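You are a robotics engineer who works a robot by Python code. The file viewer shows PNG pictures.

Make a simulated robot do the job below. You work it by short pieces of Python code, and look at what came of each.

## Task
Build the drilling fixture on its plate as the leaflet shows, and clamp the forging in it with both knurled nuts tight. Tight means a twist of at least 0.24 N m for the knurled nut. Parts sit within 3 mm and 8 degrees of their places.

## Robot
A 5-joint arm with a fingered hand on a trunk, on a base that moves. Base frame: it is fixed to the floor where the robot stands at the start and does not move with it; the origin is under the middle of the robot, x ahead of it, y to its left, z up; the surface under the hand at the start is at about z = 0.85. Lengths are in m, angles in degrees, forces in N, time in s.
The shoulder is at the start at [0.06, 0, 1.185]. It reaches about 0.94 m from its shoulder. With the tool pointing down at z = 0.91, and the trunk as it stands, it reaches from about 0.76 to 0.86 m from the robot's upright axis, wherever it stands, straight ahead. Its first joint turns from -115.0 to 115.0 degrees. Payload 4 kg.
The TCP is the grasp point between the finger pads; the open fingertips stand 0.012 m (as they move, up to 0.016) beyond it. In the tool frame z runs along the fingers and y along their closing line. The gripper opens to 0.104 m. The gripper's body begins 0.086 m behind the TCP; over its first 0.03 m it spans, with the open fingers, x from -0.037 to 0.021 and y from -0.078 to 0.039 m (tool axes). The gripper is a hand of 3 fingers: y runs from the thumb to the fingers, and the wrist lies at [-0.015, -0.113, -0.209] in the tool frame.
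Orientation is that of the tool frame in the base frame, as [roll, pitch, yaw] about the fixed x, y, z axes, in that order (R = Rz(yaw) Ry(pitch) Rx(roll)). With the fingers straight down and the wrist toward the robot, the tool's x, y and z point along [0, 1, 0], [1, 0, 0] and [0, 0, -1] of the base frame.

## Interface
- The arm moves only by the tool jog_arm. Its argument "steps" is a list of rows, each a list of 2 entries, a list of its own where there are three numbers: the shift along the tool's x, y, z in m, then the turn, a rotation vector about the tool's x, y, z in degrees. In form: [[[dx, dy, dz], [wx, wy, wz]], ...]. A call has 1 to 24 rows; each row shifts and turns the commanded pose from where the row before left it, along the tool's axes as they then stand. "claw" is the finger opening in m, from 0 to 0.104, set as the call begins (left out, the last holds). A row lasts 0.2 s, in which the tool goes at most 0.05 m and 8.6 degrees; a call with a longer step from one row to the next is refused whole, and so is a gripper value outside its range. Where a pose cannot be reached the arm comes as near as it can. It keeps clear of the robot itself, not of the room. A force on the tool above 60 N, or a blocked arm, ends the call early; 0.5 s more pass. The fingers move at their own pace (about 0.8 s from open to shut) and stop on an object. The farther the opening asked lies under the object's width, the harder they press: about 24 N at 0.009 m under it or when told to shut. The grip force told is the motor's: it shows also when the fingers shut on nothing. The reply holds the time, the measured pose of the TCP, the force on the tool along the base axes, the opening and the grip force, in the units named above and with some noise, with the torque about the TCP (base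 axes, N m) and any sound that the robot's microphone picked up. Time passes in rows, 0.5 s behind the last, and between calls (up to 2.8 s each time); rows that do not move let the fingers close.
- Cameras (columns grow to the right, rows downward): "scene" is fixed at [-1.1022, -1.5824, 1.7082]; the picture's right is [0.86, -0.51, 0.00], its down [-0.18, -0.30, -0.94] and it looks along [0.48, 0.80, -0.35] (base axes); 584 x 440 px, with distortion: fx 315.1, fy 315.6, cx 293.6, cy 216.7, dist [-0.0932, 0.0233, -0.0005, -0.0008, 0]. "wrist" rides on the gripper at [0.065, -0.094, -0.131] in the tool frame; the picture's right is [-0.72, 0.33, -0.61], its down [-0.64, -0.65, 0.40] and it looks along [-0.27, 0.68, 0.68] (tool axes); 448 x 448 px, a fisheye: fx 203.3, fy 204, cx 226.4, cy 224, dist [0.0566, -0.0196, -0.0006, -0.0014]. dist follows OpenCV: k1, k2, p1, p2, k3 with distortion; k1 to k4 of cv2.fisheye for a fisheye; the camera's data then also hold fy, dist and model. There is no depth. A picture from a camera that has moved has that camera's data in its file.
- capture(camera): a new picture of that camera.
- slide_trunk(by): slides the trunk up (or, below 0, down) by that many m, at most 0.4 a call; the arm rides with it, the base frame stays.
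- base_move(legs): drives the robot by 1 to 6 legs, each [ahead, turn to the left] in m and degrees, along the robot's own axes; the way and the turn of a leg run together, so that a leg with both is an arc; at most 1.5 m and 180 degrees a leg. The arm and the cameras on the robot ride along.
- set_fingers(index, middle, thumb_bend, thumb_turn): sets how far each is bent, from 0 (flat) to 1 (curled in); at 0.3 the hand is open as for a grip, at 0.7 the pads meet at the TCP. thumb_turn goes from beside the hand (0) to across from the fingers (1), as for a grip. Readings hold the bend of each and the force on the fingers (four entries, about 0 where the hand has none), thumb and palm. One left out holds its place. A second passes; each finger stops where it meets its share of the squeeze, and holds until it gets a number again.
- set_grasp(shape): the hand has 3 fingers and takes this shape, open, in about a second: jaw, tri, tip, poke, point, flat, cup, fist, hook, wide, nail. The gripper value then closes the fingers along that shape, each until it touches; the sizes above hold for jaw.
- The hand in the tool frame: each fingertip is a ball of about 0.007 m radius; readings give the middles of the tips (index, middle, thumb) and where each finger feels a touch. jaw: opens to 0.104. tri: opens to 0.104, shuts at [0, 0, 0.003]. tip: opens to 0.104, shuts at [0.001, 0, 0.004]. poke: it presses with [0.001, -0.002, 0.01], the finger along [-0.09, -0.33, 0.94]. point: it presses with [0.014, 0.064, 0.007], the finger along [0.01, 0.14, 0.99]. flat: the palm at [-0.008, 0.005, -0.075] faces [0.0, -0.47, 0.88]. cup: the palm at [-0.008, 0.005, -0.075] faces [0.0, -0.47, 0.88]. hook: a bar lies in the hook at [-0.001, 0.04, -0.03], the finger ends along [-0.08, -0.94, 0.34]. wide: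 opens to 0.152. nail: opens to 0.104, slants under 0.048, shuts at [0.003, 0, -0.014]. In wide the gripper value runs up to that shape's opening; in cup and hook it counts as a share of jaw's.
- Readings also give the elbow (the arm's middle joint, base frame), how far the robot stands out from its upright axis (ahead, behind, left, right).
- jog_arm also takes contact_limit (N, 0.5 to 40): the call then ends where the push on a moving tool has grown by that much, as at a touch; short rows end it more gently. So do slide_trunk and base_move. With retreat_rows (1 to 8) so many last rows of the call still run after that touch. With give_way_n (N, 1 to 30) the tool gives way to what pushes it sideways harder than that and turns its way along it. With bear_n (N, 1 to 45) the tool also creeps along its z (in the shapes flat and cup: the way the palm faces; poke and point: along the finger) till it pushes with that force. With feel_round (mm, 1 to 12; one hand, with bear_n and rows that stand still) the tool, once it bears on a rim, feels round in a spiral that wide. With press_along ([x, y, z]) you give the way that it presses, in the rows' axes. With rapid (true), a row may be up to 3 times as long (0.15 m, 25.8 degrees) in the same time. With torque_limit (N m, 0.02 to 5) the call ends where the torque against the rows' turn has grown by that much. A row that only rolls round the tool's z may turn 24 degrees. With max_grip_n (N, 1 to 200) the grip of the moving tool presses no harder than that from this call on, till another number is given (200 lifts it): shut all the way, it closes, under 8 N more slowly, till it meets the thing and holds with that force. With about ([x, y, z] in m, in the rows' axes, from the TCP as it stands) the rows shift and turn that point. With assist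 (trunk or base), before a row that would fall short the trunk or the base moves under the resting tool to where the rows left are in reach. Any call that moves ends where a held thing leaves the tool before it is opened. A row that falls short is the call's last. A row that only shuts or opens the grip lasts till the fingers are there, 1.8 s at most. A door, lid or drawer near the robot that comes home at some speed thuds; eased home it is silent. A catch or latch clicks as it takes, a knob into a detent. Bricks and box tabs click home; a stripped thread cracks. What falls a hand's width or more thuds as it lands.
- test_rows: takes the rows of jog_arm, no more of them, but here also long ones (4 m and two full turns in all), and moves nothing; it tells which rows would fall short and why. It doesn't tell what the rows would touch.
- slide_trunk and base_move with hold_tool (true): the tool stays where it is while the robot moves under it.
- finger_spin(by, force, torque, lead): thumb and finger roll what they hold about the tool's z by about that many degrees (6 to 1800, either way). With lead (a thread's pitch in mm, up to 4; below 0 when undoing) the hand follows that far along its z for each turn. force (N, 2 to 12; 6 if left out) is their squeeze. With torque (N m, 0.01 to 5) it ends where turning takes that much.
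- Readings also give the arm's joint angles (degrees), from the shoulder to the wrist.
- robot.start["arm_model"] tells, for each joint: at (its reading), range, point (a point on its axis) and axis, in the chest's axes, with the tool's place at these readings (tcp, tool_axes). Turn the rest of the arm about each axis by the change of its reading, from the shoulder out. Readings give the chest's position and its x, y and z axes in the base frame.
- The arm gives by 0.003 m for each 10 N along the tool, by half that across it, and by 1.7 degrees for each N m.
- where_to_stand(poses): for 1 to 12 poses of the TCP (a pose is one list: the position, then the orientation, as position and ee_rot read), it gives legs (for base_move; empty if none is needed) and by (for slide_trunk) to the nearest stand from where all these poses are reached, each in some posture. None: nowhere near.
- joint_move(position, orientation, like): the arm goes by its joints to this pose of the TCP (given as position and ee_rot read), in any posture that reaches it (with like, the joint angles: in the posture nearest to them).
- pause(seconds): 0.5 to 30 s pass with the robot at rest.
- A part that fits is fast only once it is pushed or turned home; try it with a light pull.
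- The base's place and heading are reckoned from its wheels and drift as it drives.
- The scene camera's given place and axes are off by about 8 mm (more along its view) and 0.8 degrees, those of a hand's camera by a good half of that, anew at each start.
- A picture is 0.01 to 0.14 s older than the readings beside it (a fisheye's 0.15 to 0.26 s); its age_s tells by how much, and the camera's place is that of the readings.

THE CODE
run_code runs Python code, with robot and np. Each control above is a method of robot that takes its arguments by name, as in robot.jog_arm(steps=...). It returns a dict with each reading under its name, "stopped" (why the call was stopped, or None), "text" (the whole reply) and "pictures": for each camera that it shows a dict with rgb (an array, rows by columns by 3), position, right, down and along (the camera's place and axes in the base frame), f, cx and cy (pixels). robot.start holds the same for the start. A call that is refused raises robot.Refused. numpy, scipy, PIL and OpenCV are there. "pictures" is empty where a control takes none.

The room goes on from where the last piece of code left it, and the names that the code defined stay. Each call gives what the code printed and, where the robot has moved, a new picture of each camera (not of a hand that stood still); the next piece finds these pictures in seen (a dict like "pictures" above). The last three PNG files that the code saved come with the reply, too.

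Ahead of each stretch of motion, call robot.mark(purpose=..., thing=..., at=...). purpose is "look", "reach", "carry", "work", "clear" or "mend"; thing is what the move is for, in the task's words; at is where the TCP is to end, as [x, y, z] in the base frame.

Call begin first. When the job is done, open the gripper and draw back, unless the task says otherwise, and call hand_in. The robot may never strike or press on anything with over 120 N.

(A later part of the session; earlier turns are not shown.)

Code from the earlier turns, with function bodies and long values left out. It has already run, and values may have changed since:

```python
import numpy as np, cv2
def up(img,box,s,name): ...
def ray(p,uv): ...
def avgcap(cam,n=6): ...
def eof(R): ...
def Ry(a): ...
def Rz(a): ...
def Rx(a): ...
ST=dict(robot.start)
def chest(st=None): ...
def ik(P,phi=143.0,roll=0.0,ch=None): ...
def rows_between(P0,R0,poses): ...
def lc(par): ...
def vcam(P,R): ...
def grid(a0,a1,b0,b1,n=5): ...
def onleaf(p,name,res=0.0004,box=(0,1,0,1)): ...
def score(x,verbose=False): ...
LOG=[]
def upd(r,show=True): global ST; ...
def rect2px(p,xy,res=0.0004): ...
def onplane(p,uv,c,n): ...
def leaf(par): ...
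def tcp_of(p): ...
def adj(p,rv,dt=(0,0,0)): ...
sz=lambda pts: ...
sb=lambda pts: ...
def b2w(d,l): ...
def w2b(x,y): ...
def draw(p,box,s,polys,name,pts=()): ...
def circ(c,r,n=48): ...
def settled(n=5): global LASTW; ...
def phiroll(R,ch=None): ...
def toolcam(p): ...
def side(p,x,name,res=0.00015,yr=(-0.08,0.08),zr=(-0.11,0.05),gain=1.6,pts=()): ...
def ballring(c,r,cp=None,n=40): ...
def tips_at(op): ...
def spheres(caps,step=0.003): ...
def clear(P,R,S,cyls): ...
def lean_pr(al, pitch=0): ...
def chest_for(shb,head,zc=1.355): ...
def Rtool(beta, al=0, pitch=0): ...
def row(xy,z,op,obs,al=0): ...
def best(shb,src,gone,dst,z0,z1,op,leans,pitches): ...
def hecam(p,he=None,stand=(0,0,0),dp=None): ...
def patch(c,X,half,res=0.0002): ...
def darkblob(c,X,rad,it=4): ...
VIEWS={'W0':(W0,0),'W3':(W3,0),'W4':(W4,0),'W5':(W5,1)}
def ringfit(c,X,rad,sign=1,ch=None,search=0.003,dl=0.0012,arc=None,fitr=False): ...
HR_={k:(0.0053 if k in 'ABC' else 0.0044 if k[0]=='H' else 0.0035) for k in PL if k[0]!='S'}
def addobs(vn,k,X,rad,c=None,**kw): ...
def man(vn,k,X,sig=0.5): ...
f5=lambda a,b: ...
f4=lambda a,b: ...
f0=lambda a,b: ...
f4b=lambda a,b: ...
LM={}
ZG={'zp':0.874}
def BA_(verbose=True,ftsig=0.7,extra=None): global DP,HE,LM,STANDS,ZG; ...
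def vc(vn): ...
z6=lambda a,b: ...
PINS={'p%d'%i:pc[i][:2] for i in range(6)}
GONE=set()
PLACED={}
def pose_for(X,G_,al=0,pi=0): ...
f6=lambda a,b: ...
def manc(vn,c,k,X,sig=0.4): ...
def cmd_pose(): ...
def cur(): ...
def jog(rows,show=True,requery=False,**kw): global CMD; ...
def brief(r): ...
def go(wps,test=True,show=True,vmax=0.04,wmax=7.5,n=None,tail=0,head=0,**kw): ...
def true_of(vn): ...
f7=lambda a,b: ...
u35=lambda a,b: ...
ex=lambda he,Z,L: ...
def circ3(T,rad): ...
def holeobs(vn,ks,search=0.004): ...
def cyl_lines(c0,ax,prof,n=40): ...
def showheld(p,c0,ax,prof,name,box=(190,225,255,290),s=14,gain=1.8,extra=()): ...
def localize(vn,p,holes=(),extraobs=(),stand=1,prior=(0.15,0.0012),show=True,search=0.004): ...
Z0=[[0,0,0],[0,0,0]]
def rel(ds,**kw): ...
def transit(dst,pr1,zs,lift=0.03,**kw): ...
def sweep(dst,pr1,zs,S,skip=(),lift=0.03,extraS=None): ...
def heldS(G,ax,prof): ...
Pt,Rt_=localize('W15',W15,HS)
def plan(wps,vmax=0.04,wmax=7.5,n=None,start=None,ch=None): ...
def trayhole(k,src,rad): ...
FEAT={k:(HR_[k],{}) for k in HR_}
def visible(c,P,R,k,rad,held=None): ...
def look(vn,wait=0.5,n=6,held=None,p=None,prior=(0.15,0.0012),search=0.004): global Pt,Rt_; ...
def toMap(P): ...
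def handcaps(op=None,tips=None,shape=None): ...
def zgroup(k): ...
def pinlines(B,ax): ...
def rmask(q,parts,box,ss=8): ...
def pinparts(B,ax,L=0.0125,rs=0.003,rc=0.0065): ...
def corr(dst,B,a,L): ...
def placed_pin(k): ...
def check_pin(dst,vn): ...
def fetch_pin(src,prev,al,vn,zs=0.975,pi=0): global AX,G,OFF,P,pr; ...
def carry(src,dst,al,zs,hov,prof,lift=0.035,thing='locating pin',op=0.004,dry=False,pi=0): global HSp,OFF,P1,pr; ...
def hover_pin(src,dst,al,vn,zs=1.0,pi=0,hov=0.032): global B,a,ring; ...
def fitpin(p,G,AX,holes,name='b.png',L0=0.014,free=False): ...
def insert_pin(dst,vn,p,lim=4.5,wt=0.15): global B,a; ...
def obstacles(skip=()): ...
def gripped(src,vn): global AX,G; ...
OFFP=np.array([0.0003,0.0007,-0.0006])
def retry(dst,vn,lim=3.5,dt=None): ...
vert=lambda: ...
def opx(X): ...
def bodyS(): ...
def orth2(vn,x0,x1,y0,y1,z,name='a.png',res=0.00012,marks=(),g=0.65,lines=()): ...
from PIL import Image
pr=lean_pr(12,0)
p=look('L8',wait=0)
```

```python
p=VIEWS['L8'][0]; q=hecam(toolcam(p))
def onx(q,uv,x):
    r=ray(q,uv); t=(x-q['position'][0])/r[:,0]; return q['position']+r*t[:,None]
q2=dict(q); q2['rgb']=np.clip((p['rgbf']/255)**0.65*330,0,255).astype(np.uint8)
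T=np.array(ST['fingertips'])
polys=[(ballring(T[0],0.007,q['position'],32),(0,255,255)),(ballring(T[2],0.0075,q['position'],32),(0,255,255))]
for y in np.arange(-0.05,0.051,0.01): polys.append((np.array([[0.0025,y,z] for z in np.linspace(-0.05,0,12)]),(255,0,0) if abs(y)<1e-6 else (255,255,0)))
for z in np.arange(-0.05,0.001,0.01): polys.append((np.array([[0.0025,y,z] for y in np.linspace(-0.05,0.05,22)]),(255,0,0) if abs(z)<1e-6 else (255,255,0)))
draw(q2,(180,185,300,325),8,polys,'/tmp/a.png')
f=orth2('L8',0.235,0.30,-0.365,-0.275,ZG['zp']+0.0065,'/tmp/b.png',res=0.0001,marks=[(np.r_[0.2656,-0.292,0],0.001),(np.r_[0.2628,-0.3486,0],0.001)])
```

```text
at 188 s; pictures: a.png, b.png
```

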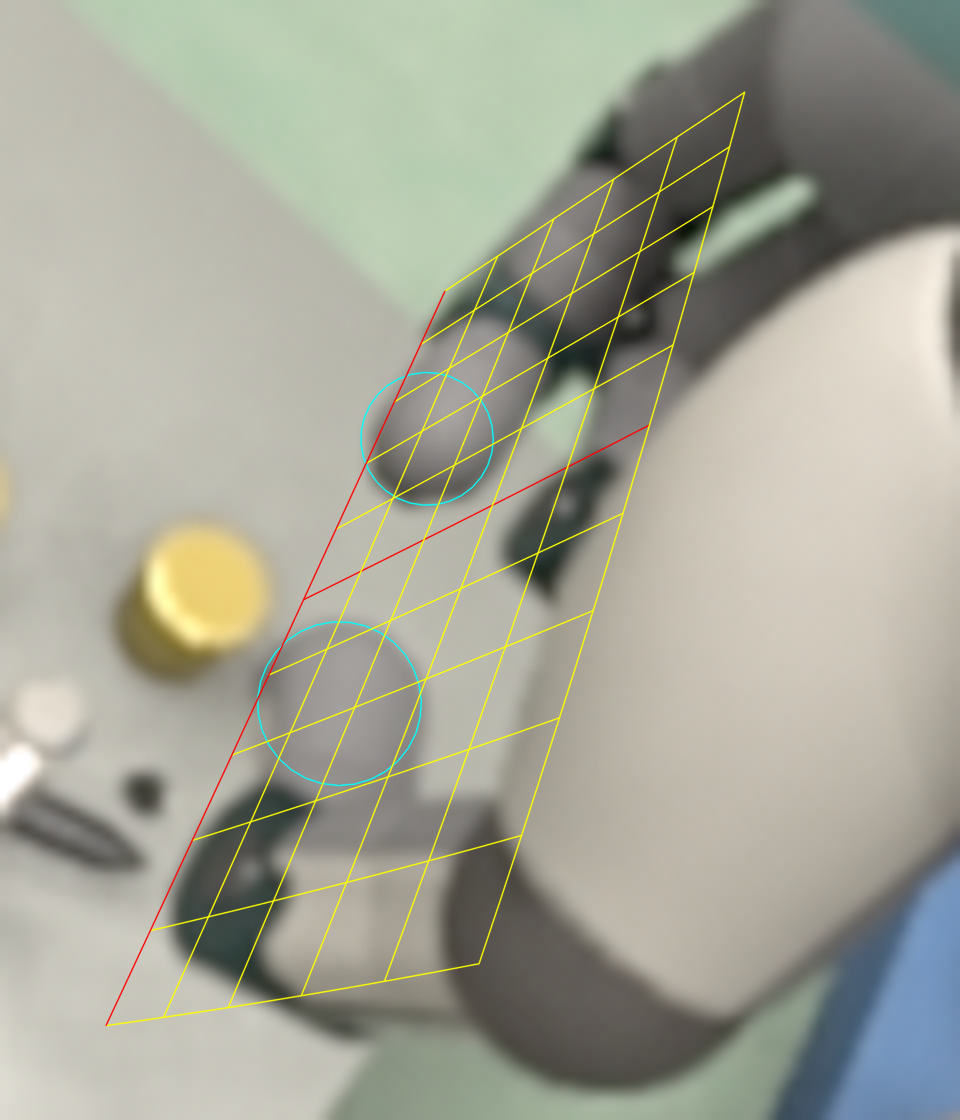

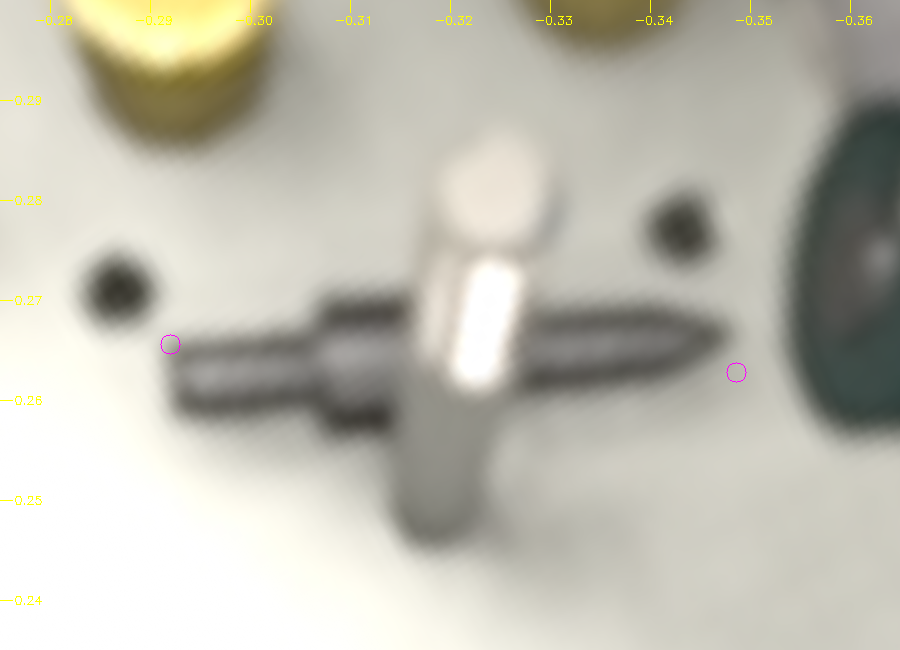

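```python
Ea=np.array([0.2622,-0.2922,ZG['zp']+0.0065]); Eb=np.array([0.2667,-0.348,ZG['zp']+0.0065]); u=(Eb-Ea)/np.linalg.norm(Eb-Ea)
X=Ea+u*0.0435; GN=np.array([0.0025,0,-0.0105])
P,R,pr,q=pose_for(X,GN,10,-2); print(P,R.round(3),q.round(1))
def nailcaps(op=0.013):
    h=op/2+0.007; s=h-0.017
    ti=np.array([0.003,h,-0.013]); di=np.array([0.004,0.026+s,-0.024]); pi_=np.array([0.007,0.038+s*.7,-0.04]); mi=np.array([0.013,0.031,-0.070])
    tt=np.array([0.002,-h-0.0004,-0.015]); ip=np.array([0.003,-0.036-s,-0.020]); mc=np.array([0.006,-0.042-s*.5,-0.052]); m=np.array([0.007,-0.032,-0.088])
    caps=[(ti,di,.007),(di,pi_,.0085),(pi_,mi,.0092),(tt,ip,.0078),(ip,mc,.0095),(mc,m,.014)]
    caps+=[(np.array([-0.009,0.031,-0.070]),np.array([-0.0095,0.021,-0.025]),.0092),(np.array([-0.0095,0.021,-0.025]),np.array([-0.01,-0.002,-0.025]),.0085)]
    caps+=[(np.array([x,0.025,-0.075]),np.array([x,-0.06,-0.122]),.013) for x in(0.011,-0.002,-0.015)]
    return caps
SN=spheres(nailcaps(0.013)); ob=obstacles()
for dz in (0.06,0.04,0.02,0.01,0):
    print(dz,[(k,round(clear(P+[0,0,dz],R,SN,{k:ob[k]})[0]*1e3,1)) for k in('SRt','C','B')])
pre=P+[0,0,0.017]
robot.mark(purpose='mend',thing='locating pin',at=P.tolist())
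OFF=OFFP.copy()
go([np.r_[pre+[0,0,0.03],pr],np.r_[pre,pr]],vmax=0.02,claw=0.013)
p=look('L9',wait=0.5); print(ST['fingertips'],'want',pre,'X in tool',Rt_.T@(X-Pt))
up(np.clip((p['rgbf']/255)**0.65*330,0,255).astype(np.uint8),(160,190,290,320),8,'/tmp/a.png')
```

```text
[ 0.2661 -0.3362  0.8725] [[-0.047  0.999  0.027]
 [ 0.984  0.042  0.175]
 [ 0.174  0.035 -0.984]] [ 59.8  60.2   0.  114.3   0.  -34.6  15.6]
0.06 [('SRt', np.float64(7.4)), ('C', np.float64(46.6)), ('B', np.float64(55.0))]
0.04 [('SRt', np.float64(7.1)), ('C', np.float64(28.3)), ('B', np.float64(40.1))]
0.02 [('SRt', np.float64(7.1)), ('C', np.float64(13.7)), ('B', np.float64(30.4))]
0.01 [('SRt', np.float64(7.1)), ('C', np.float64(6.5)), ('B', np.float64(27.3))]
0 [('SRt', np.float64(7.1)), ('C', np.float64(-0.1)), ('B', np.float64(25.1))]
clock: 190.0 | position: [0.2687, -0.3366, 0.889] | ft_force: [0.5, -0.3, 0.1] | torque: [0.01, 0.02, 0.01] | grip_width: 0.0137 | finger_force: 0.0 | bend: [0.73, 0.93, 0.5, 1.0] | finger forces: [0.0, 0.0, 0.1, 0.0, 0.0, 0.0] | fingertips: [[0.0026, 0.014, -0.0139], [-0.0089, -0.0034, -0.0466], [0.002, -0.0133, -0.0153]] | rot [178.0, -10.0, 92.7] | cmd [ 0.2658 -0.3369  0.8901]
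L9 res {'HL': 0.07, 'HR': 0.05, 'P2': 0.07, 'tr1': 0.08, 'tr2': 0.1, 'tr0': 0.3, 'RA': 0.04, 'RB': 0.04, 'tq0': 0.49} [-0.    0.01  0.08] [ 1.4 -0.5 -0.6]
true [ 0.2669 -0.3366  0.8897] OFF [ 1.1  0.3 -0.4] F [0.0, -0.1, -0.3]
[[0.0026, 0.014, -0.0139], [-0.0089, -0.0034, -0.0466], [0.002, -0.0133, -0.0153]] want [ 0.2661 -0.3362  0.8895] X in tool [-0.     -0.0014  0.0065]
at 191 s; pictures: scene, wrist, a.png
```

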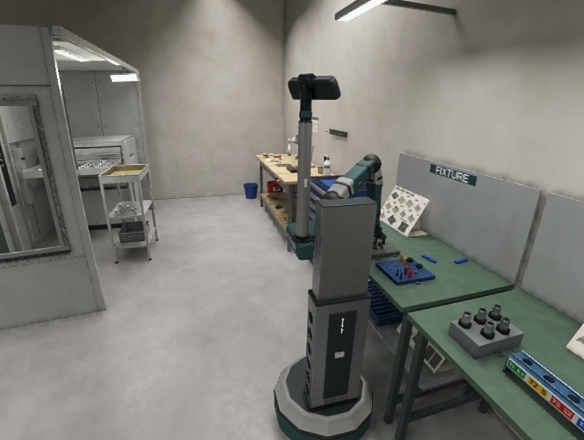

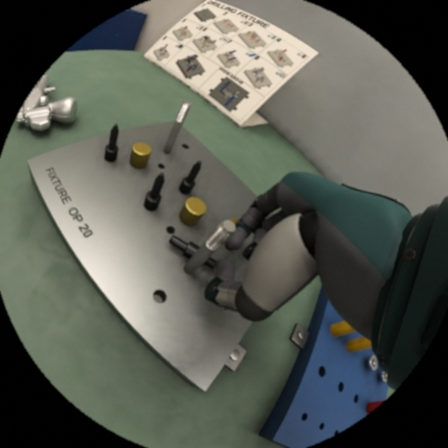

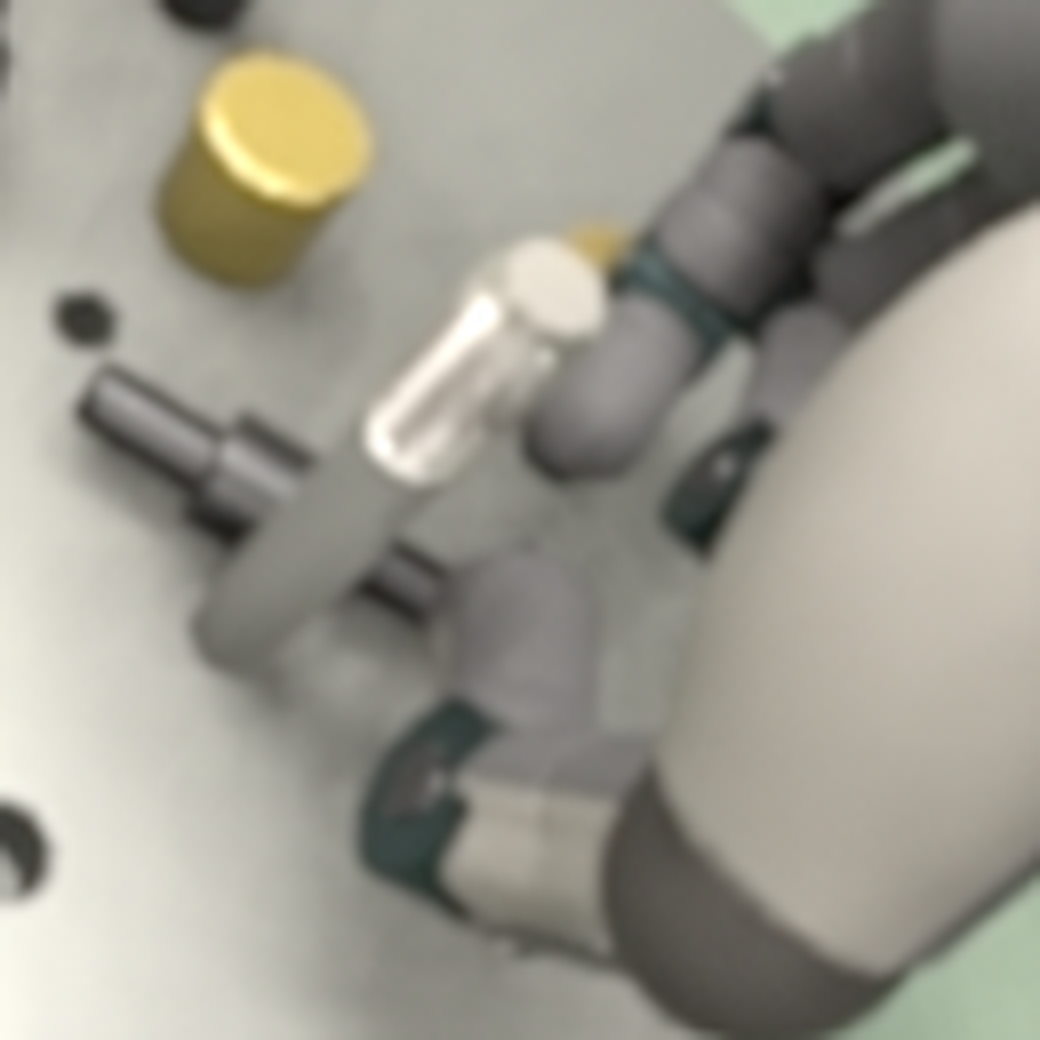

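```python
r=rel([[-0.001,0,-0.004],[0,0,-0.004],[0,0,-0.003],[0,0,-0.003],[0,0,-0.002],[0,0,-0.002],[0,0,-0.002],[0,0,-0.002]],contact_limit=2.5)
p=look('L10',wait=0.5); print(ST['fingertips'],ST['finger forces'],ST.get('touch'),ST['mean force'],'X in tool',Rt_.T@(X-Pt))
print('tip centres above plate',((Pt+np.array(ST['fingertips'])@Rt_.T)[:,2]-ZG['zp'])*1e3)
print([k for k in LOG[-1]])
up(np.clip((p['rgbf']/255)**0.65*330,0,255).astype(np.uint8),(160,190,290,320),8,'/tmp/a.png')
```

```text
clock: 191.6 | position: [0.2656, -0.3366, 0.8865] | ft_force: [0.3, -0.2, 1.8] | torque: [0.01, -0.08, 0.02] | grip_width: 0.0134 | finger_force: 0.0 | bend: [0.73, 0.93, 0.5, 1.0] | finger forces: [2.8, 0.0, 0.0, 0.0, 0.1, 0.0] | fingertips: [[0.0026, 0.014, -0.0139], [-0.0089, -0.0034, -0.0466], [0.002, -0.0133, -0.0153]] | touch: [[-0.0008, 0.0332, -0.0176], -, -] | stopped in row 3: the force on the tool changed by as much as was asked; the commanded pose now lies on the row's line, as far along as the tool got | rot [177.8, -10.0, 92.7] | cmd [ 0.2645 -0.3364  0.8863]
L10 res {'HL': 0.15, 'HR': 0.06, 'P2': 0.21, 'tr1': 0.06, 'tr2': 0.08, 'tr0': 0.3, 'RA': 0.08, 'RB': 0.1, 'tq0': 0.56} [0.05 0.03 0.15] [-0.1  0.8 -0.9]
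true [ 0.2658 -0.3372  0.887 ] OFF [ 1.3 -0.8  0.6] F [-0.6, 0.0, 2.7]
[[0.0027, 0.0137, -0.013], [-0.0089, -0.0034, -0.0466], [0.002, -0.0133, -0.0153]] [3.5, 0.1, 0.0, 0.0, 0.0, 0.0] [[0.0001, 0.0315, -0.0136], None, None] [-0.71, -0.38, 2.44] X in tool [ 0.001  -0.0001  0.0039]
tip centres above plate [23.9367 54.377  25.1119]
['stopped', 'text', 'clock', 'position', 'ee_rot', 'ft_force', 'mean force', 'torque', 'grip_width', 'finger_force', 'shape', 'bend', 'finger forces', 'fingertips', 'touch', 'joint angles', 'elbow', 'trunk travel left (down, up)', 'robot x, y, heading', 'stands out', 'chest position', 'chest axes']
at 192 s; pictures: scene, wrist, a.png
```

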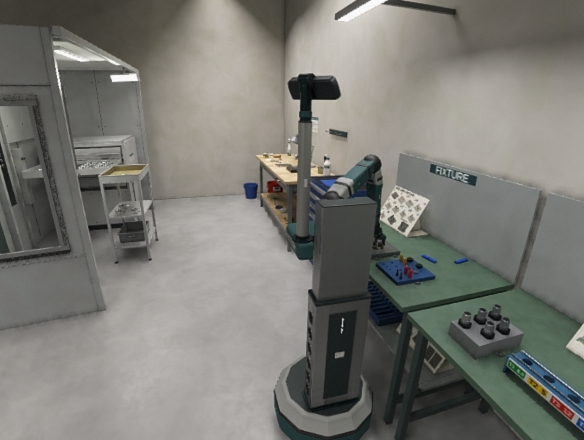

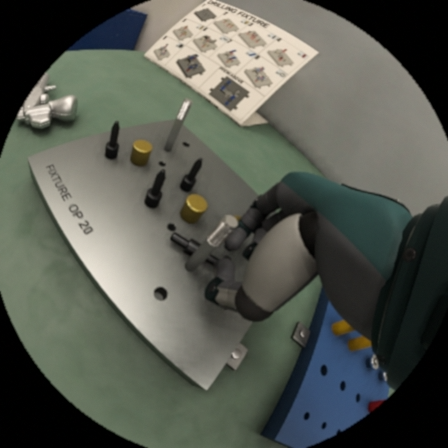

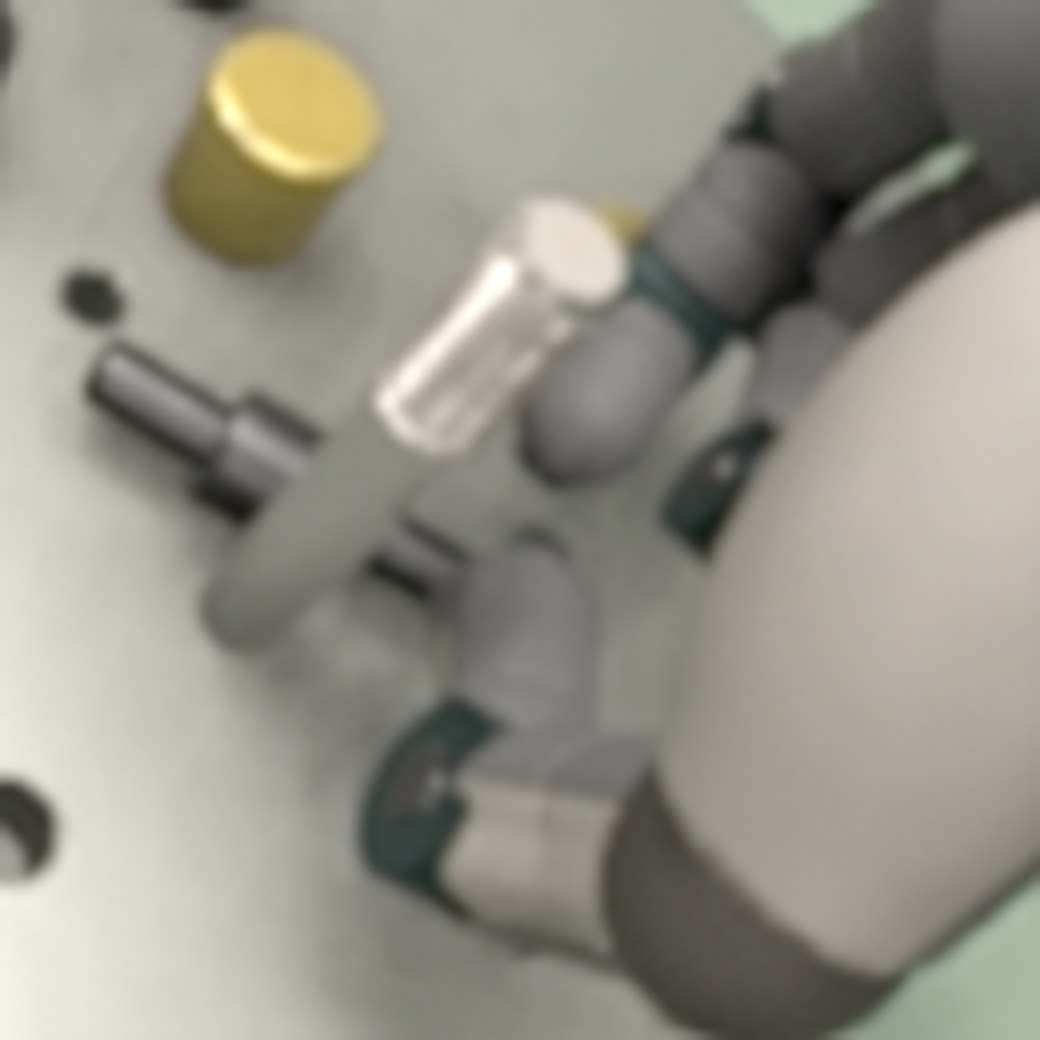

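```python
robot.mark(purpose='mend',thing='locating pin',at=[0.266,-0.336,0.8907])
OFF=OFFP.copy(); pr=lean_pr(10,0)
go([np.r_[0.265,-0.342,0.897,pr],np.r_[0.266,-0.375,0.905,pr]],vmax=0.03)
r=upd(robot.set_grasp(shape='tip'),False)
jog([Z0]*3,claw=0.016,show=False); print(ST['fingertips'])
X=Ea+u*0.0425; P,R,pr,q=pose_for(X,np.array([0.0003,0,0.0075]),10,0); print(P)
go([np.r_[P+[0,-0.004,0.011],pr],np.r_[P+[0,0,0.005],pr]],vmax=0.015)
p=look('L11',wait=0.5); print(ST['fingertips'],ST['finger forces'],'X in tool',Rt_.T@(X-Pt))
up(np.clip((p['rgbf']/255)**0.65*330,0,255).astype(np.uint8),(160,190,290,320),8,'/tmp/a.png')
```

```text
clock: 193.5 | position: [0.2656, -0.3752, 0.9048] | ft_force: [0.7, -0.8, 0.1] | torque: [0.05, -0.03, 0.03] | grip_width: 0.0132 | finger_force: 0.1 | bend: [0.73, 0.93, 0.5, 1.0] | finger forces: [0.0, 0.0, 0.0, 0.1, 0.1, 0.0] | fingertips: [[0.0035, 0.0133, -0.0138], [-0.0089, -0.0034, -0.0466], [0.002, -0.0133, -0.0153]] | rot [179.9, -10.0, 87.5] | cmd [ 0.2657 -0.3757  0.9056]
[[-0.0006, 0.0122, 0.0042], [-0.0088, -0.0039, -0.05], [0.0004, -0.0153, 0.0028]]
[ 0.2657 -0.3362  0.8906]
clock: 197.7 | position: [0.2665, -0.3381, 0.8956] | ft_force: [0.6, 0.3, 0.2] | torque: [0.03, -0.03, 0.01] | grip_width: 0.0168 | finger_force: 0.1 | bend: [0.63, 0.93, 0.64, 1.0] | finger forces: [0.1, 0.0, 0.0, 0.0, 0.1, 0.0] | fingertips: [[0.0004, 0.0147, 0.0036], [-0.0087, -0.0039, -0.0469], [-0.0002, -0.0164, 0.0032]] | rot [-180.0, -10.0, 91.7] | cmd [ 0.2654 -0.3369  0.8962]
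L11 res {'HL': 0.09, 'HR': 0.13, 'P2': 0.12, 'w0': 0.47, 'tr1': 0.05, 'tr2': 0.02, 'tr0': 0.3, 'RA': 0.14, 'RB': 0.08, 'tq0': 0.54, 'tq1': 0.58} [0.09 0.05 0.03] [-0.8  0.1 -0.6]
true [ 0.2667 -0.3375  0.8949] OFF [ 1.4 -0.7 -1.4] F [-0.1, -0.5, -0.3]
[[0.0004, 0.0147, 0.0036], [-0.0087, -0.0039, -0.0469], [-0.0002, -0.0164, 0.0032]] [0.0, 0.1, 0.0, 0.0, 0.0, 0.1] X in tool [ 0.001  -0.001   0.0119]
at 198 s; pictures: scene, wrist, a.png
```

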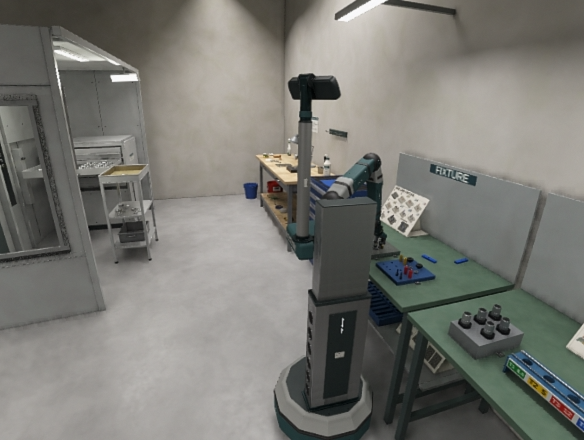

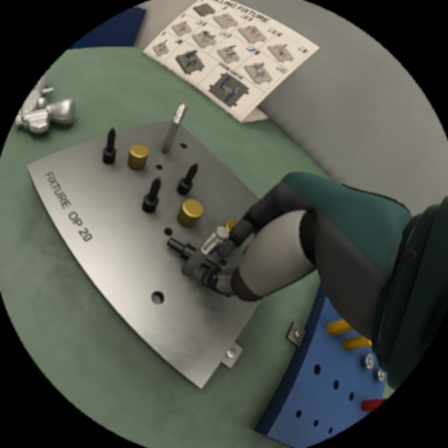

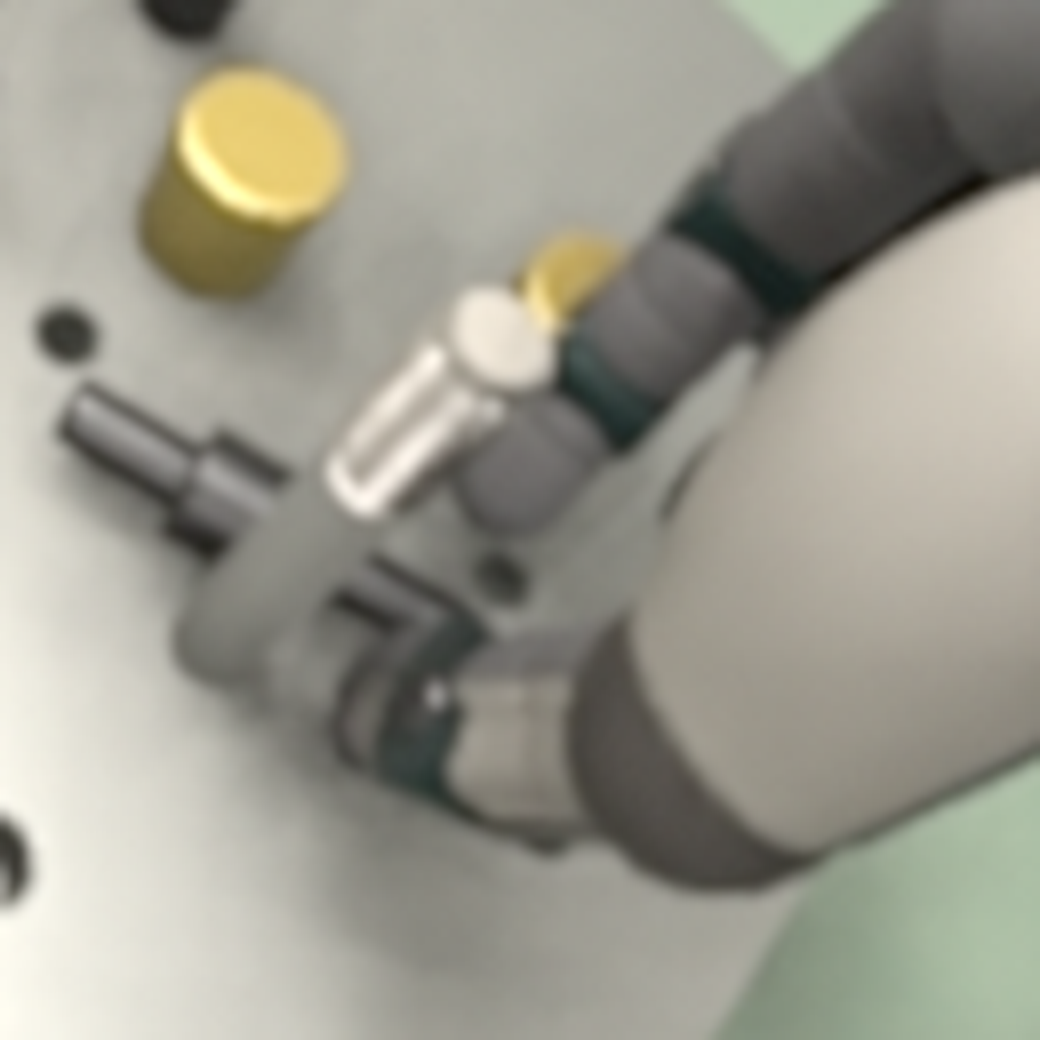

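```python
robot.mark(purpose='mend',thing='locating pin',at=(P+u*0.05).tolist())
rel([[0,0.0003,-0.003],[0,0,-0.0019]],show=False)
jog([Z0]*4,claw=0.0,max_grip_n=4); print(ST['finger forces'],ST['fingertips'],ST['mean force'])
r=rel([u*0.002,u*0.004]+[u*0.006]*7+[u*0.002]); print(ST['finger forces'],ST['fingertips'])
p=look('L12',wait=0.5); 
f=orth2('L12',0.235,0.31,-0.41,-0.30,ZG['zp']+0.0065,'/tmp/b.png',res=0.00012)
```

```text
clock: 200.5 | position: [0.2664, -0.3371, 0.8922] | ft_force: [-0.2, 0.0, 2.6] | mean force: [-0.25, -0.42, 1.39] | torque: [-0.01, -0.01, 0.03] | grip_width: 0.004 | finger_force: 4.9 | bend: [0.7, 0.97, 0.68, 1.0] | finger forces: [2.1, 0.1, 0.1, 0.1, 2.9, 0.0] | fingertips: [[0.0013, 0.0058, 0.0034], [-0.0094, -0.0032, -0.0538], [-0.0002, -0.007, 0.0022]] | touch: [[0.0011, 0.0018, 0.008], -, [-0.0005, -0.0029, 0.007]] | rot [-180.0, -10.0, 91.7] | cmd [ 0.2654 -0.3366  0.8913]
[2.1, 0.1, 0.1, 0.1, 2.9, 0.0] [[0.0013, 0.0058, 0.0034], [-0.0094, -0.0032, -0.0538], [-0.0002, -0.007, 0.0022]] [-0.25, -0.42, 1.39]
clock: 203.0 | position: [0.2704, -0.3855, 0.891] | ft_force: [0.4, 0.0, 3.8] | torque: [0.01, -0.01, 0.0] | grip_width: 0.0049 | finger_force: 3.3 | bend: [0.7, 0.98, 0.68, 1.0] | finger forces: [2.9, 0.0, 0.0, 0.1, 2.9, 0.0] | fingertips: [[0.0013, 0.0058, 0.0034], [-0.0091, -0.0036, -0.0552], [0.0009, -0.0064, 0.0021]] | touch: [[0.0011, 0.0018, 0.0069], -, [0.0011, -0.0033, 0.0059]] | rot [-179.9, -10.1, 86.3] | cmd [ 0.2694 -0.3864  0.8913]
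[2.9, 0.0, 0.0, 0.1, 2.9, 0.0] [[0.0013, 0.0058, 0.0034], [-0.0091, -0.0036, -0.0552], [0.0009, -0.0064, 0.0021]]
L12 res {'HL': 0.09, 'HR': 0.5, 'P2': 0.15, 'P6': 1.51, 'w0': 0.48, 'tr1': 0.14, 'tr2': 0.26, 'tr0': 0.53, 'RA': 0.15, 'RB': 0.55, 'RC': 0.12, 'tq0': 0.51, 'tq1': 0.54, 'tq2': 0.47} [ 0.15 -0.04  0.03] [ 0.7  0.4 -0.2]
true [ 0.2704 -0.3859  0.8912] OFF [ 1.   0.5 -0.1] F [0.8, 0.0, 3.5]
at 203 s; pictures: scene, wrist, b.png
```

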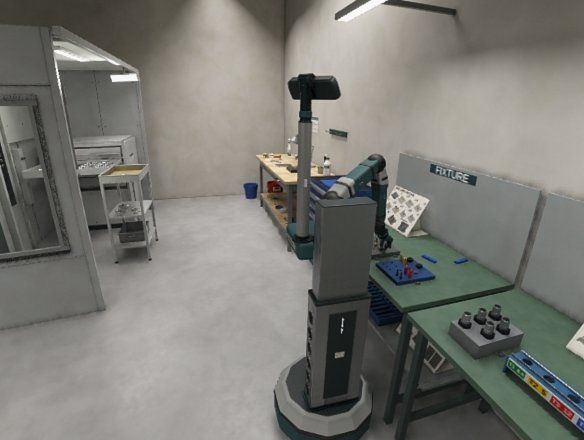

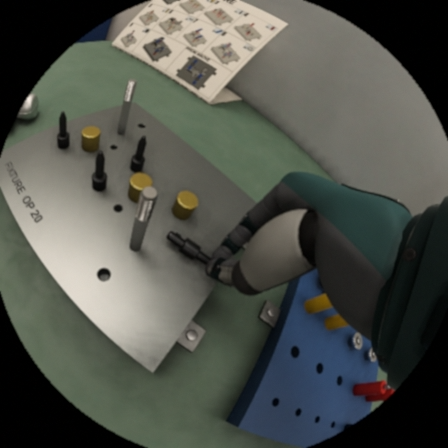

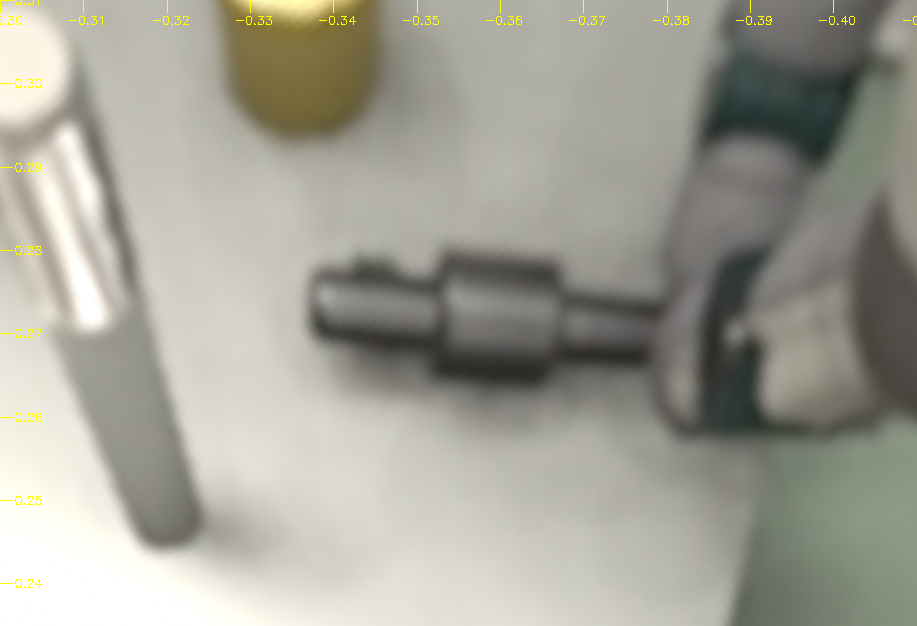

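```python
robot.mark(purpose='mend',thing='locating pin',at=[0.272,-0.361,0.873])
rel([[0,0,0],[0,0,0.0005],[0,0,0.003],[0,0,0.008],[0,0,0.006]],claw=0.018,show=False)
r=upd(robot.set_grasp(shape='nail'),False)
p=look('L13',wait=0); 
f=orth2('L13',0.235,0.31,-0.41,-0.30,ZG['zp']+0.0065,'/tmp/b.png',res=0.00012)
```

```text
L13 res {'HL': 0.09, 'HR': 0.43, 'P2': 0.12, 'P6': 0.21, 'w0': 0.27, 'w1': 0.53, 'tr1': 0.17, 'tr2': 0.17, 'tr0': 0.42, 'RA': 0.06, 'RB': 0.08, 'RC': 0.02, 'tq0': 0.41, 'tq1': 0.49, 'tq2': 0.38, 'tq3': 0.41} [ 0.02  0.02 -0.03] [ 0.1 -0.   1.2]
true [ 0.2694 -0.3873  0.9072] OFF [-0.  -0.9 -1.6] F [1.2, -0.7, 0.5]
at 207 s; pictures: scene, wrist, b.png
```

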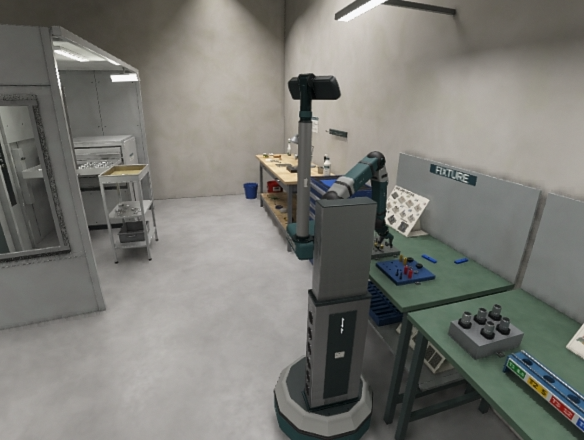

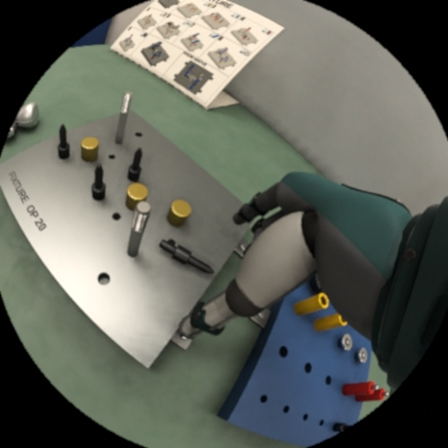

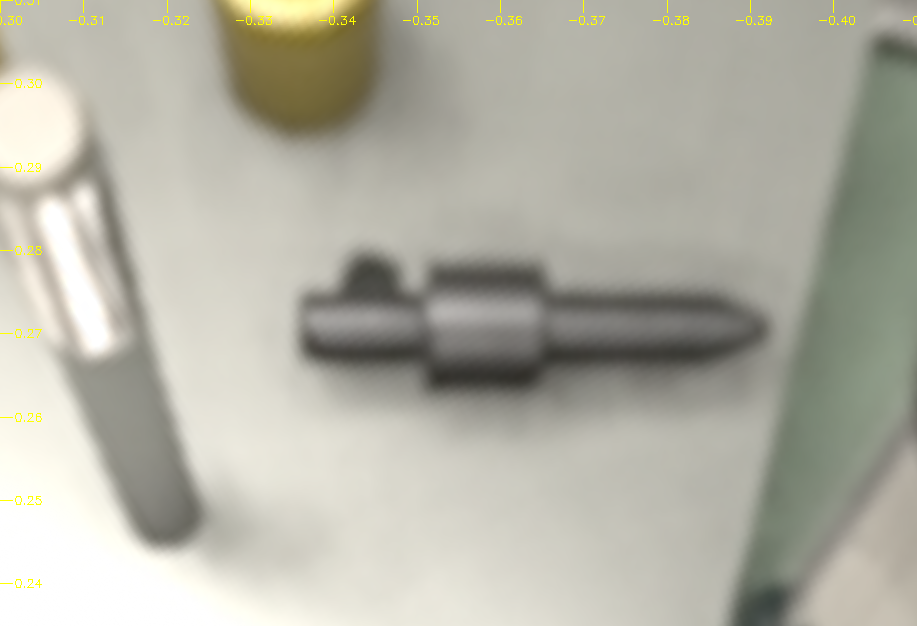

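```python
Ea=np.array([0.2708,-0.3363,ZG['zp']+0.007]); u=np.array([0,-1.,0]); X=Ea+u*0.0225
P,R,pr,q=pose_for(X,GN,8,0); print(P,R.round(3))
jog([Z0]*2,claw=0.024,show=False)
go([np.r_[P+[0,-0.006,0.024],pr],np.r_[P+[0,0,0.011],pr]],vmax=0.015)
p=look('L14',wait=0.5); print(ST['fingertips'],ST['finger forces'],'X in tool',Rt_.T@(X-Pt))
up(np.clip((p['rgbf']/255)**0.65*330,0,255).astype(np.uint8),(160,190,290,320),8,'/tmp/a.png')
```

```text
[ 0.2708 -0.3598  0.873 ] [[-0.031  1.    -0.005]
 [ 0.99   0.032  0.139]
 [ 0.139 -0.    -0.99 ]]
clock: 212.8 | position: [0.2704, -0.3617, 0.8839] | ft_force: [-1.1, 0.2, 0.6] | torque: [-0.01, 0.0, 0.0] | grip_width: 0.0236 | finger_force: 0.0 | bend: [0.72, 0.93, 0.5, 1.0] | finger forces: [0.0, 0.1, 0.0, 0.0, 0.1, 0.0] | fingertips: [[0.0018, 0.0185, -0.0133], [-0.009, -0.0041, -0.047], [0.0022, -0.0196, -0.0149]] | rot [180.0, -8.0, 91.7] | cmd [ 0.2705 -0.3605  0.8846]
L14 res {'HL': 0.14, 'HR': 0.25, 'P2': 0.27, 'P6': 0.72, 'w0': 0.31, 'tr1': 0.04, 'tr2': 0.15, 'tr0': 0.39, 'RA': 0.07, 'RB': 0.07, 'RC': 0.16, 'tq0': 0.43, 'tq1': 0.7} [ 0.   -0.    0.01] [-0.2  0.8  0.4]
true [ 0.271  -0.362   0.8824] OFF [ 0.4 -1.5 -2.3] F [0.2, 0.3, -0.8]
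[[0.0018, 0.0185, -0.0133], [-0.009, -0.0041, -0.047], [0.0022, -0.0196, -0.0149]] [0.0, 0.1, 0.0, 0.0, 0.0, 0.0] X in tool [ 0.0034 -0.0001 -0.0009]
at 213 s; pictures: scene, wrist, a.png
```

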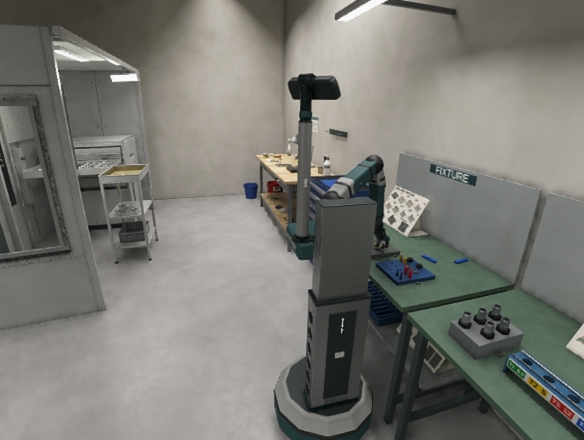

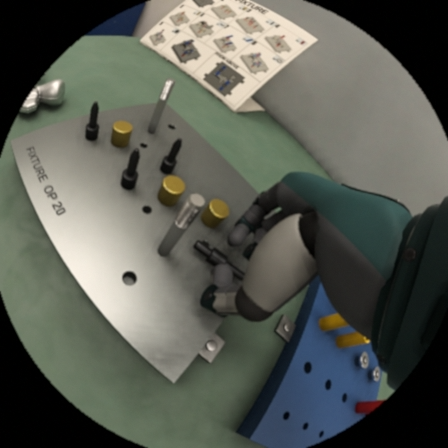

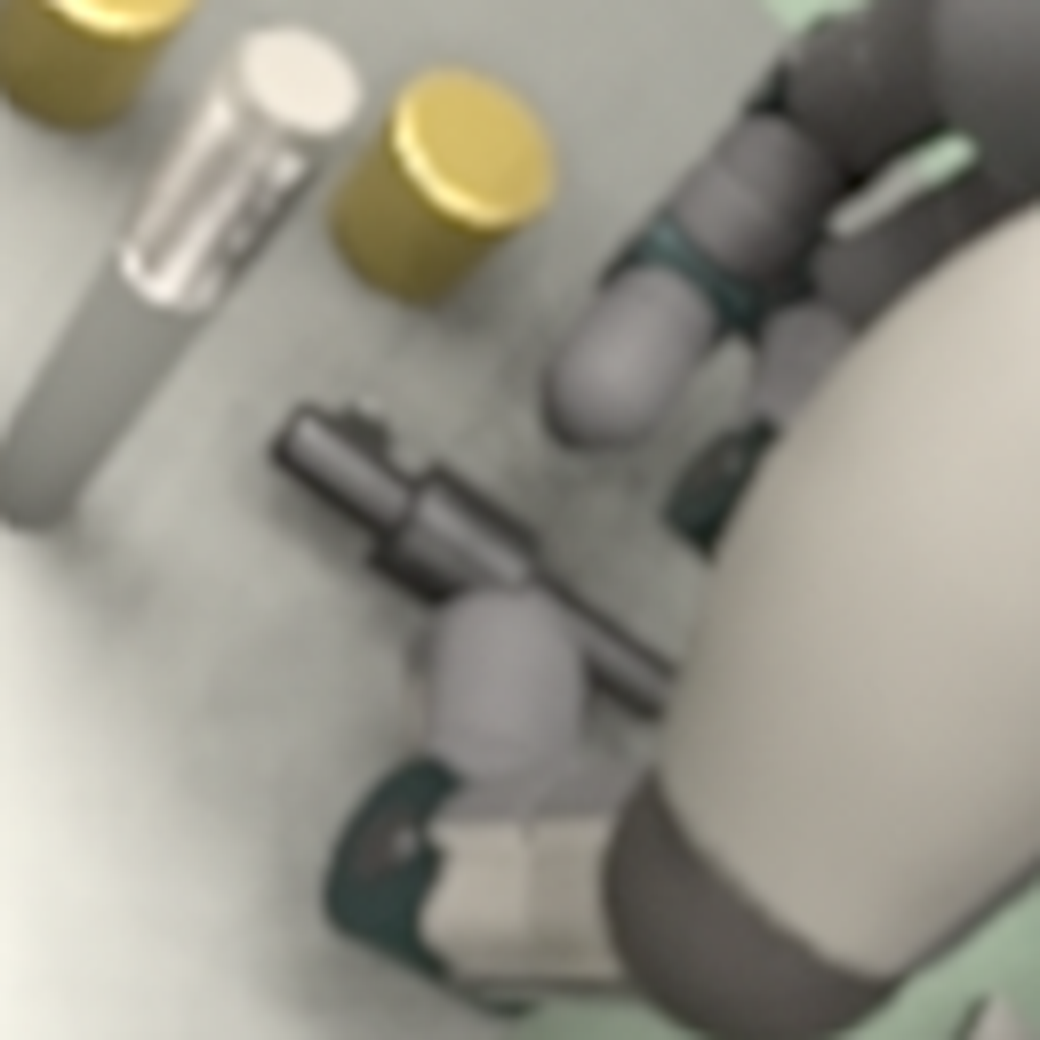

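```python
r=rel([[0,0.0005,-0.004],[0,0,-0.003],[0,0,-0.002],[0,0,-0.002],[0,0,-0.002],[0,0,-0.002]],contact_limit=2.5)
p=look('L15',wait=0.5); print(ST['fingertips'],ST['finger forces'],ST.get('touch'),ST['mean force'],'X in tool',Rt_.T@(X-Pt))
print('tip centres above plate',((Pt+np.array(ST['fingertips'])@Rt_.T)[:,2]-ZG['zp'])*1e3)
up(np.clip((p['rgbf']/255)**0.65*330,0,255).astype(np.uint8),(160,190,290,320),8,'/tmp/a.png')
```

```text
clock: 215.2 | position: [0.2721, -0.3586, 0.8712] | ft_force: [0.6, -0.5, 0.7] | torque: [0.01, -0.01, 0.0] | grip_width: 0.0243 | finger_force: 0.0 | bend: [0.72, 0.93, 0.5, 1.0] | finger forces: [0.1, 0.0, 0.1, 0.1, 0.3, 0.0] | fingertips: [[0.0018, 0.0185, -0.0133], [-0.009, -0.0041, -0.047], [0.0025, -0.0196, -0.0157]] | touch: [-, -, [-0.0021, -0.0232, -0.0075]] | stopped in row 6: the force on the tool changed by as much as was asked; the commanded pose now lies on the row's line, as far along as the tool got | rot [-180.0, -8.1, 91.8] | cmd [ 0.2712 -0.3604  0.8708]
L15 res {'HL': 0.08, 'HR': 0.2, 'P6': 1.15, 'tr1': 0.02, 'tr2': 0.02, 'tr0': 0.37, 'RA': 0.02, 'RB': 0.03, 'tq0': 0.5} [ 0.01  0.03 -0.03] [0.8 0.2 1.8]
true [ 0.2712 -0.3593  0.8707] OFF [ 0.   1.1 -0.1] F [0.0, -0.3, 0.1]
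[[0.0018, 0.0185, -0.0133], [-0.009, -0.0041, -0.047], [0.0025, -0.0196, -0.0157]] [0.1, 0.1, 0.1, 0.0, 0.2, 0.0] [None, None, [-0.0021, -0.0232, -0.0075]] [0.25, -0.09, 0.72] X in tool [ 0.0024 -0.0004 -0.0129]
tip centres above plate [ 7.2485 39.1504  9.8169]
at 216 s; pictures: scene, wrist, a.png
```

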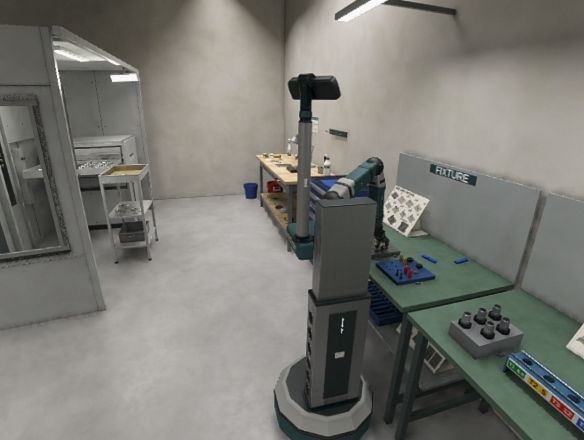

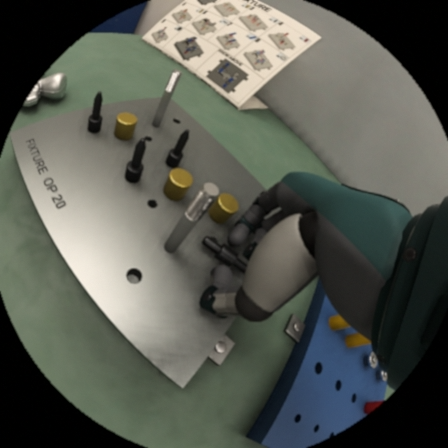

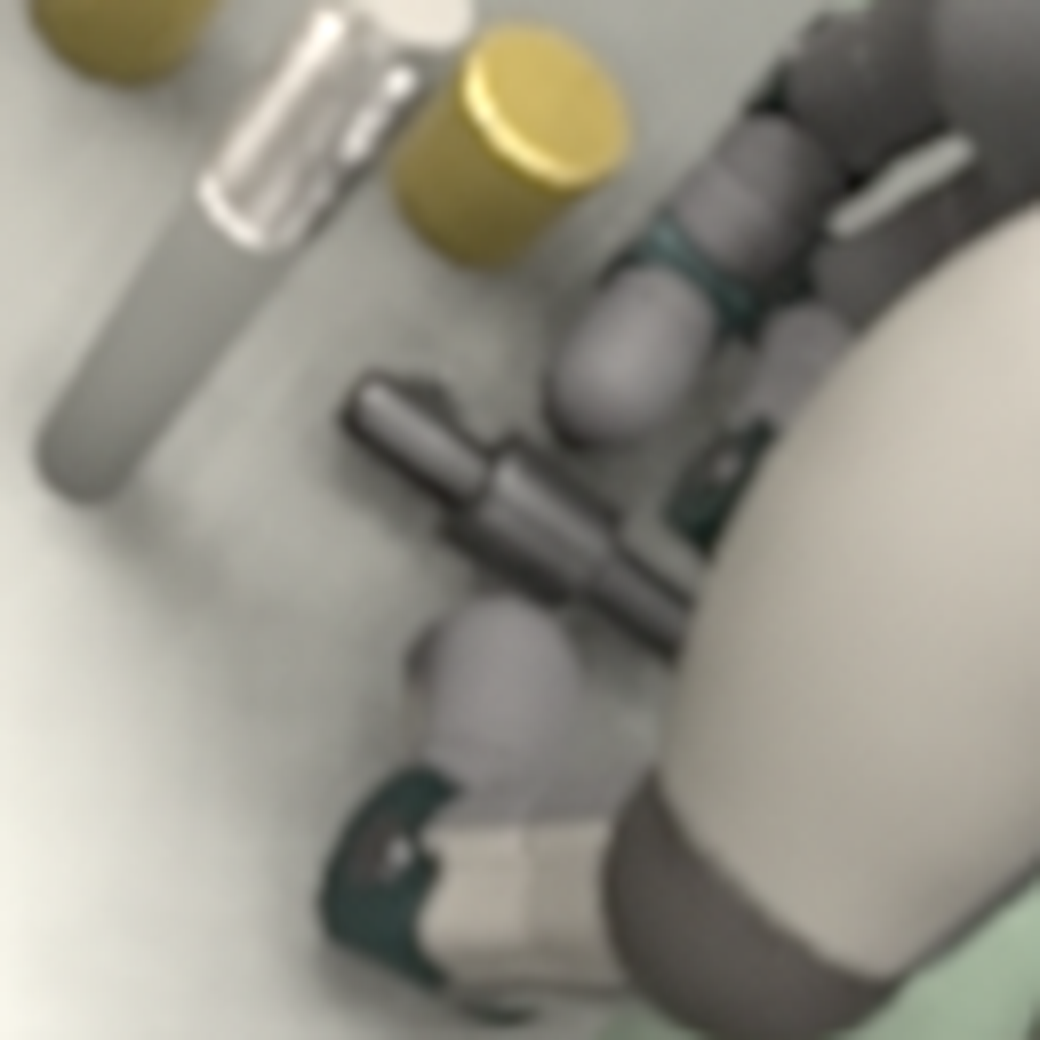

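```python
r=jog([Z0]*5,claw=0.0,max_grip_n=5,bear_n=3)
p=look('L16',wait=0); print(ST['fingertips'],ST['finger forces'],ST.get('touch'),ST['mean force'],'X in tool',Rt_.T@(X-Pt))
print('tip centres above plate',((Pt+np.array(ST['fingertips'])@Rt_.T)[:,2]-ZG['zp'])*1e3)
up(np.clip((p['rgbf']/255)**0.65*330,0,255).astype(np.uint8),(160,190,290,320),8,'/tmp/a.png')
```

```text
clock: 217.7 | position: [0.2726, -0.3589, 0.871] | ft_force: [-0.3, -1.7, 3.3] | mean force: [-0.14, -0.51, 3.02] | torque: [0.0, 0.0, -0.04] | grip_width: 0.0088 | finger_force: 5.0 | bend: [0.74, 0.99, 0.5, 1.0] | finger forces: [7.8, 0.1, 0.1, 0.0, 6.4, 0.0] | fingertips: [[0.0045, 0.0107, -0.0144], [-0.0093, -0.0029, -0.0562], [0.003, -0.0134, -0.0149]] | touch: [[0.004, 0.0073, -0.0122], -, [0.0016, -0.0079, -0.0146]] | rot [179.9, -8.1, 91.8] | cmd [ 0.2711 -0.3596  0.8692]
L16 res {'HL': 0.09, 'HR': 0.25, 'P6': 1.38, 'tr1': 0.04, 'tr2': 0.04, 'tr0': 0.45, 'RA': 0.14, 'RB': 0.02, 'tq0': 0.45} [-0.    0.05 -0.03] [0.7 0.1 1.8]
true [ 0.2716 -0.3596  0.8705] OFF [0.5 0.  1.3] F [-0.3, -1.7, 3.3]
[[0.0045, 0.0107, -0.0144], [-0.0093, -0.0029, -0.0562], [0.003, -0.0134, -0.0149]] [7.8, 0.1, 0.1, 0.0, 6.4, 0.0] [[0.004, 0.0073, -0.0122], None, [0.0016, -0.0079, -0.0146]] [-0.14, -0.51, 3.02] X in tool [ 0.0027 -0.0008 -0.0131]
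tip centres above plate [ 8.5503 48.0106  8.8668]
at 218 s; pictures: scene, wrist, a.png
```

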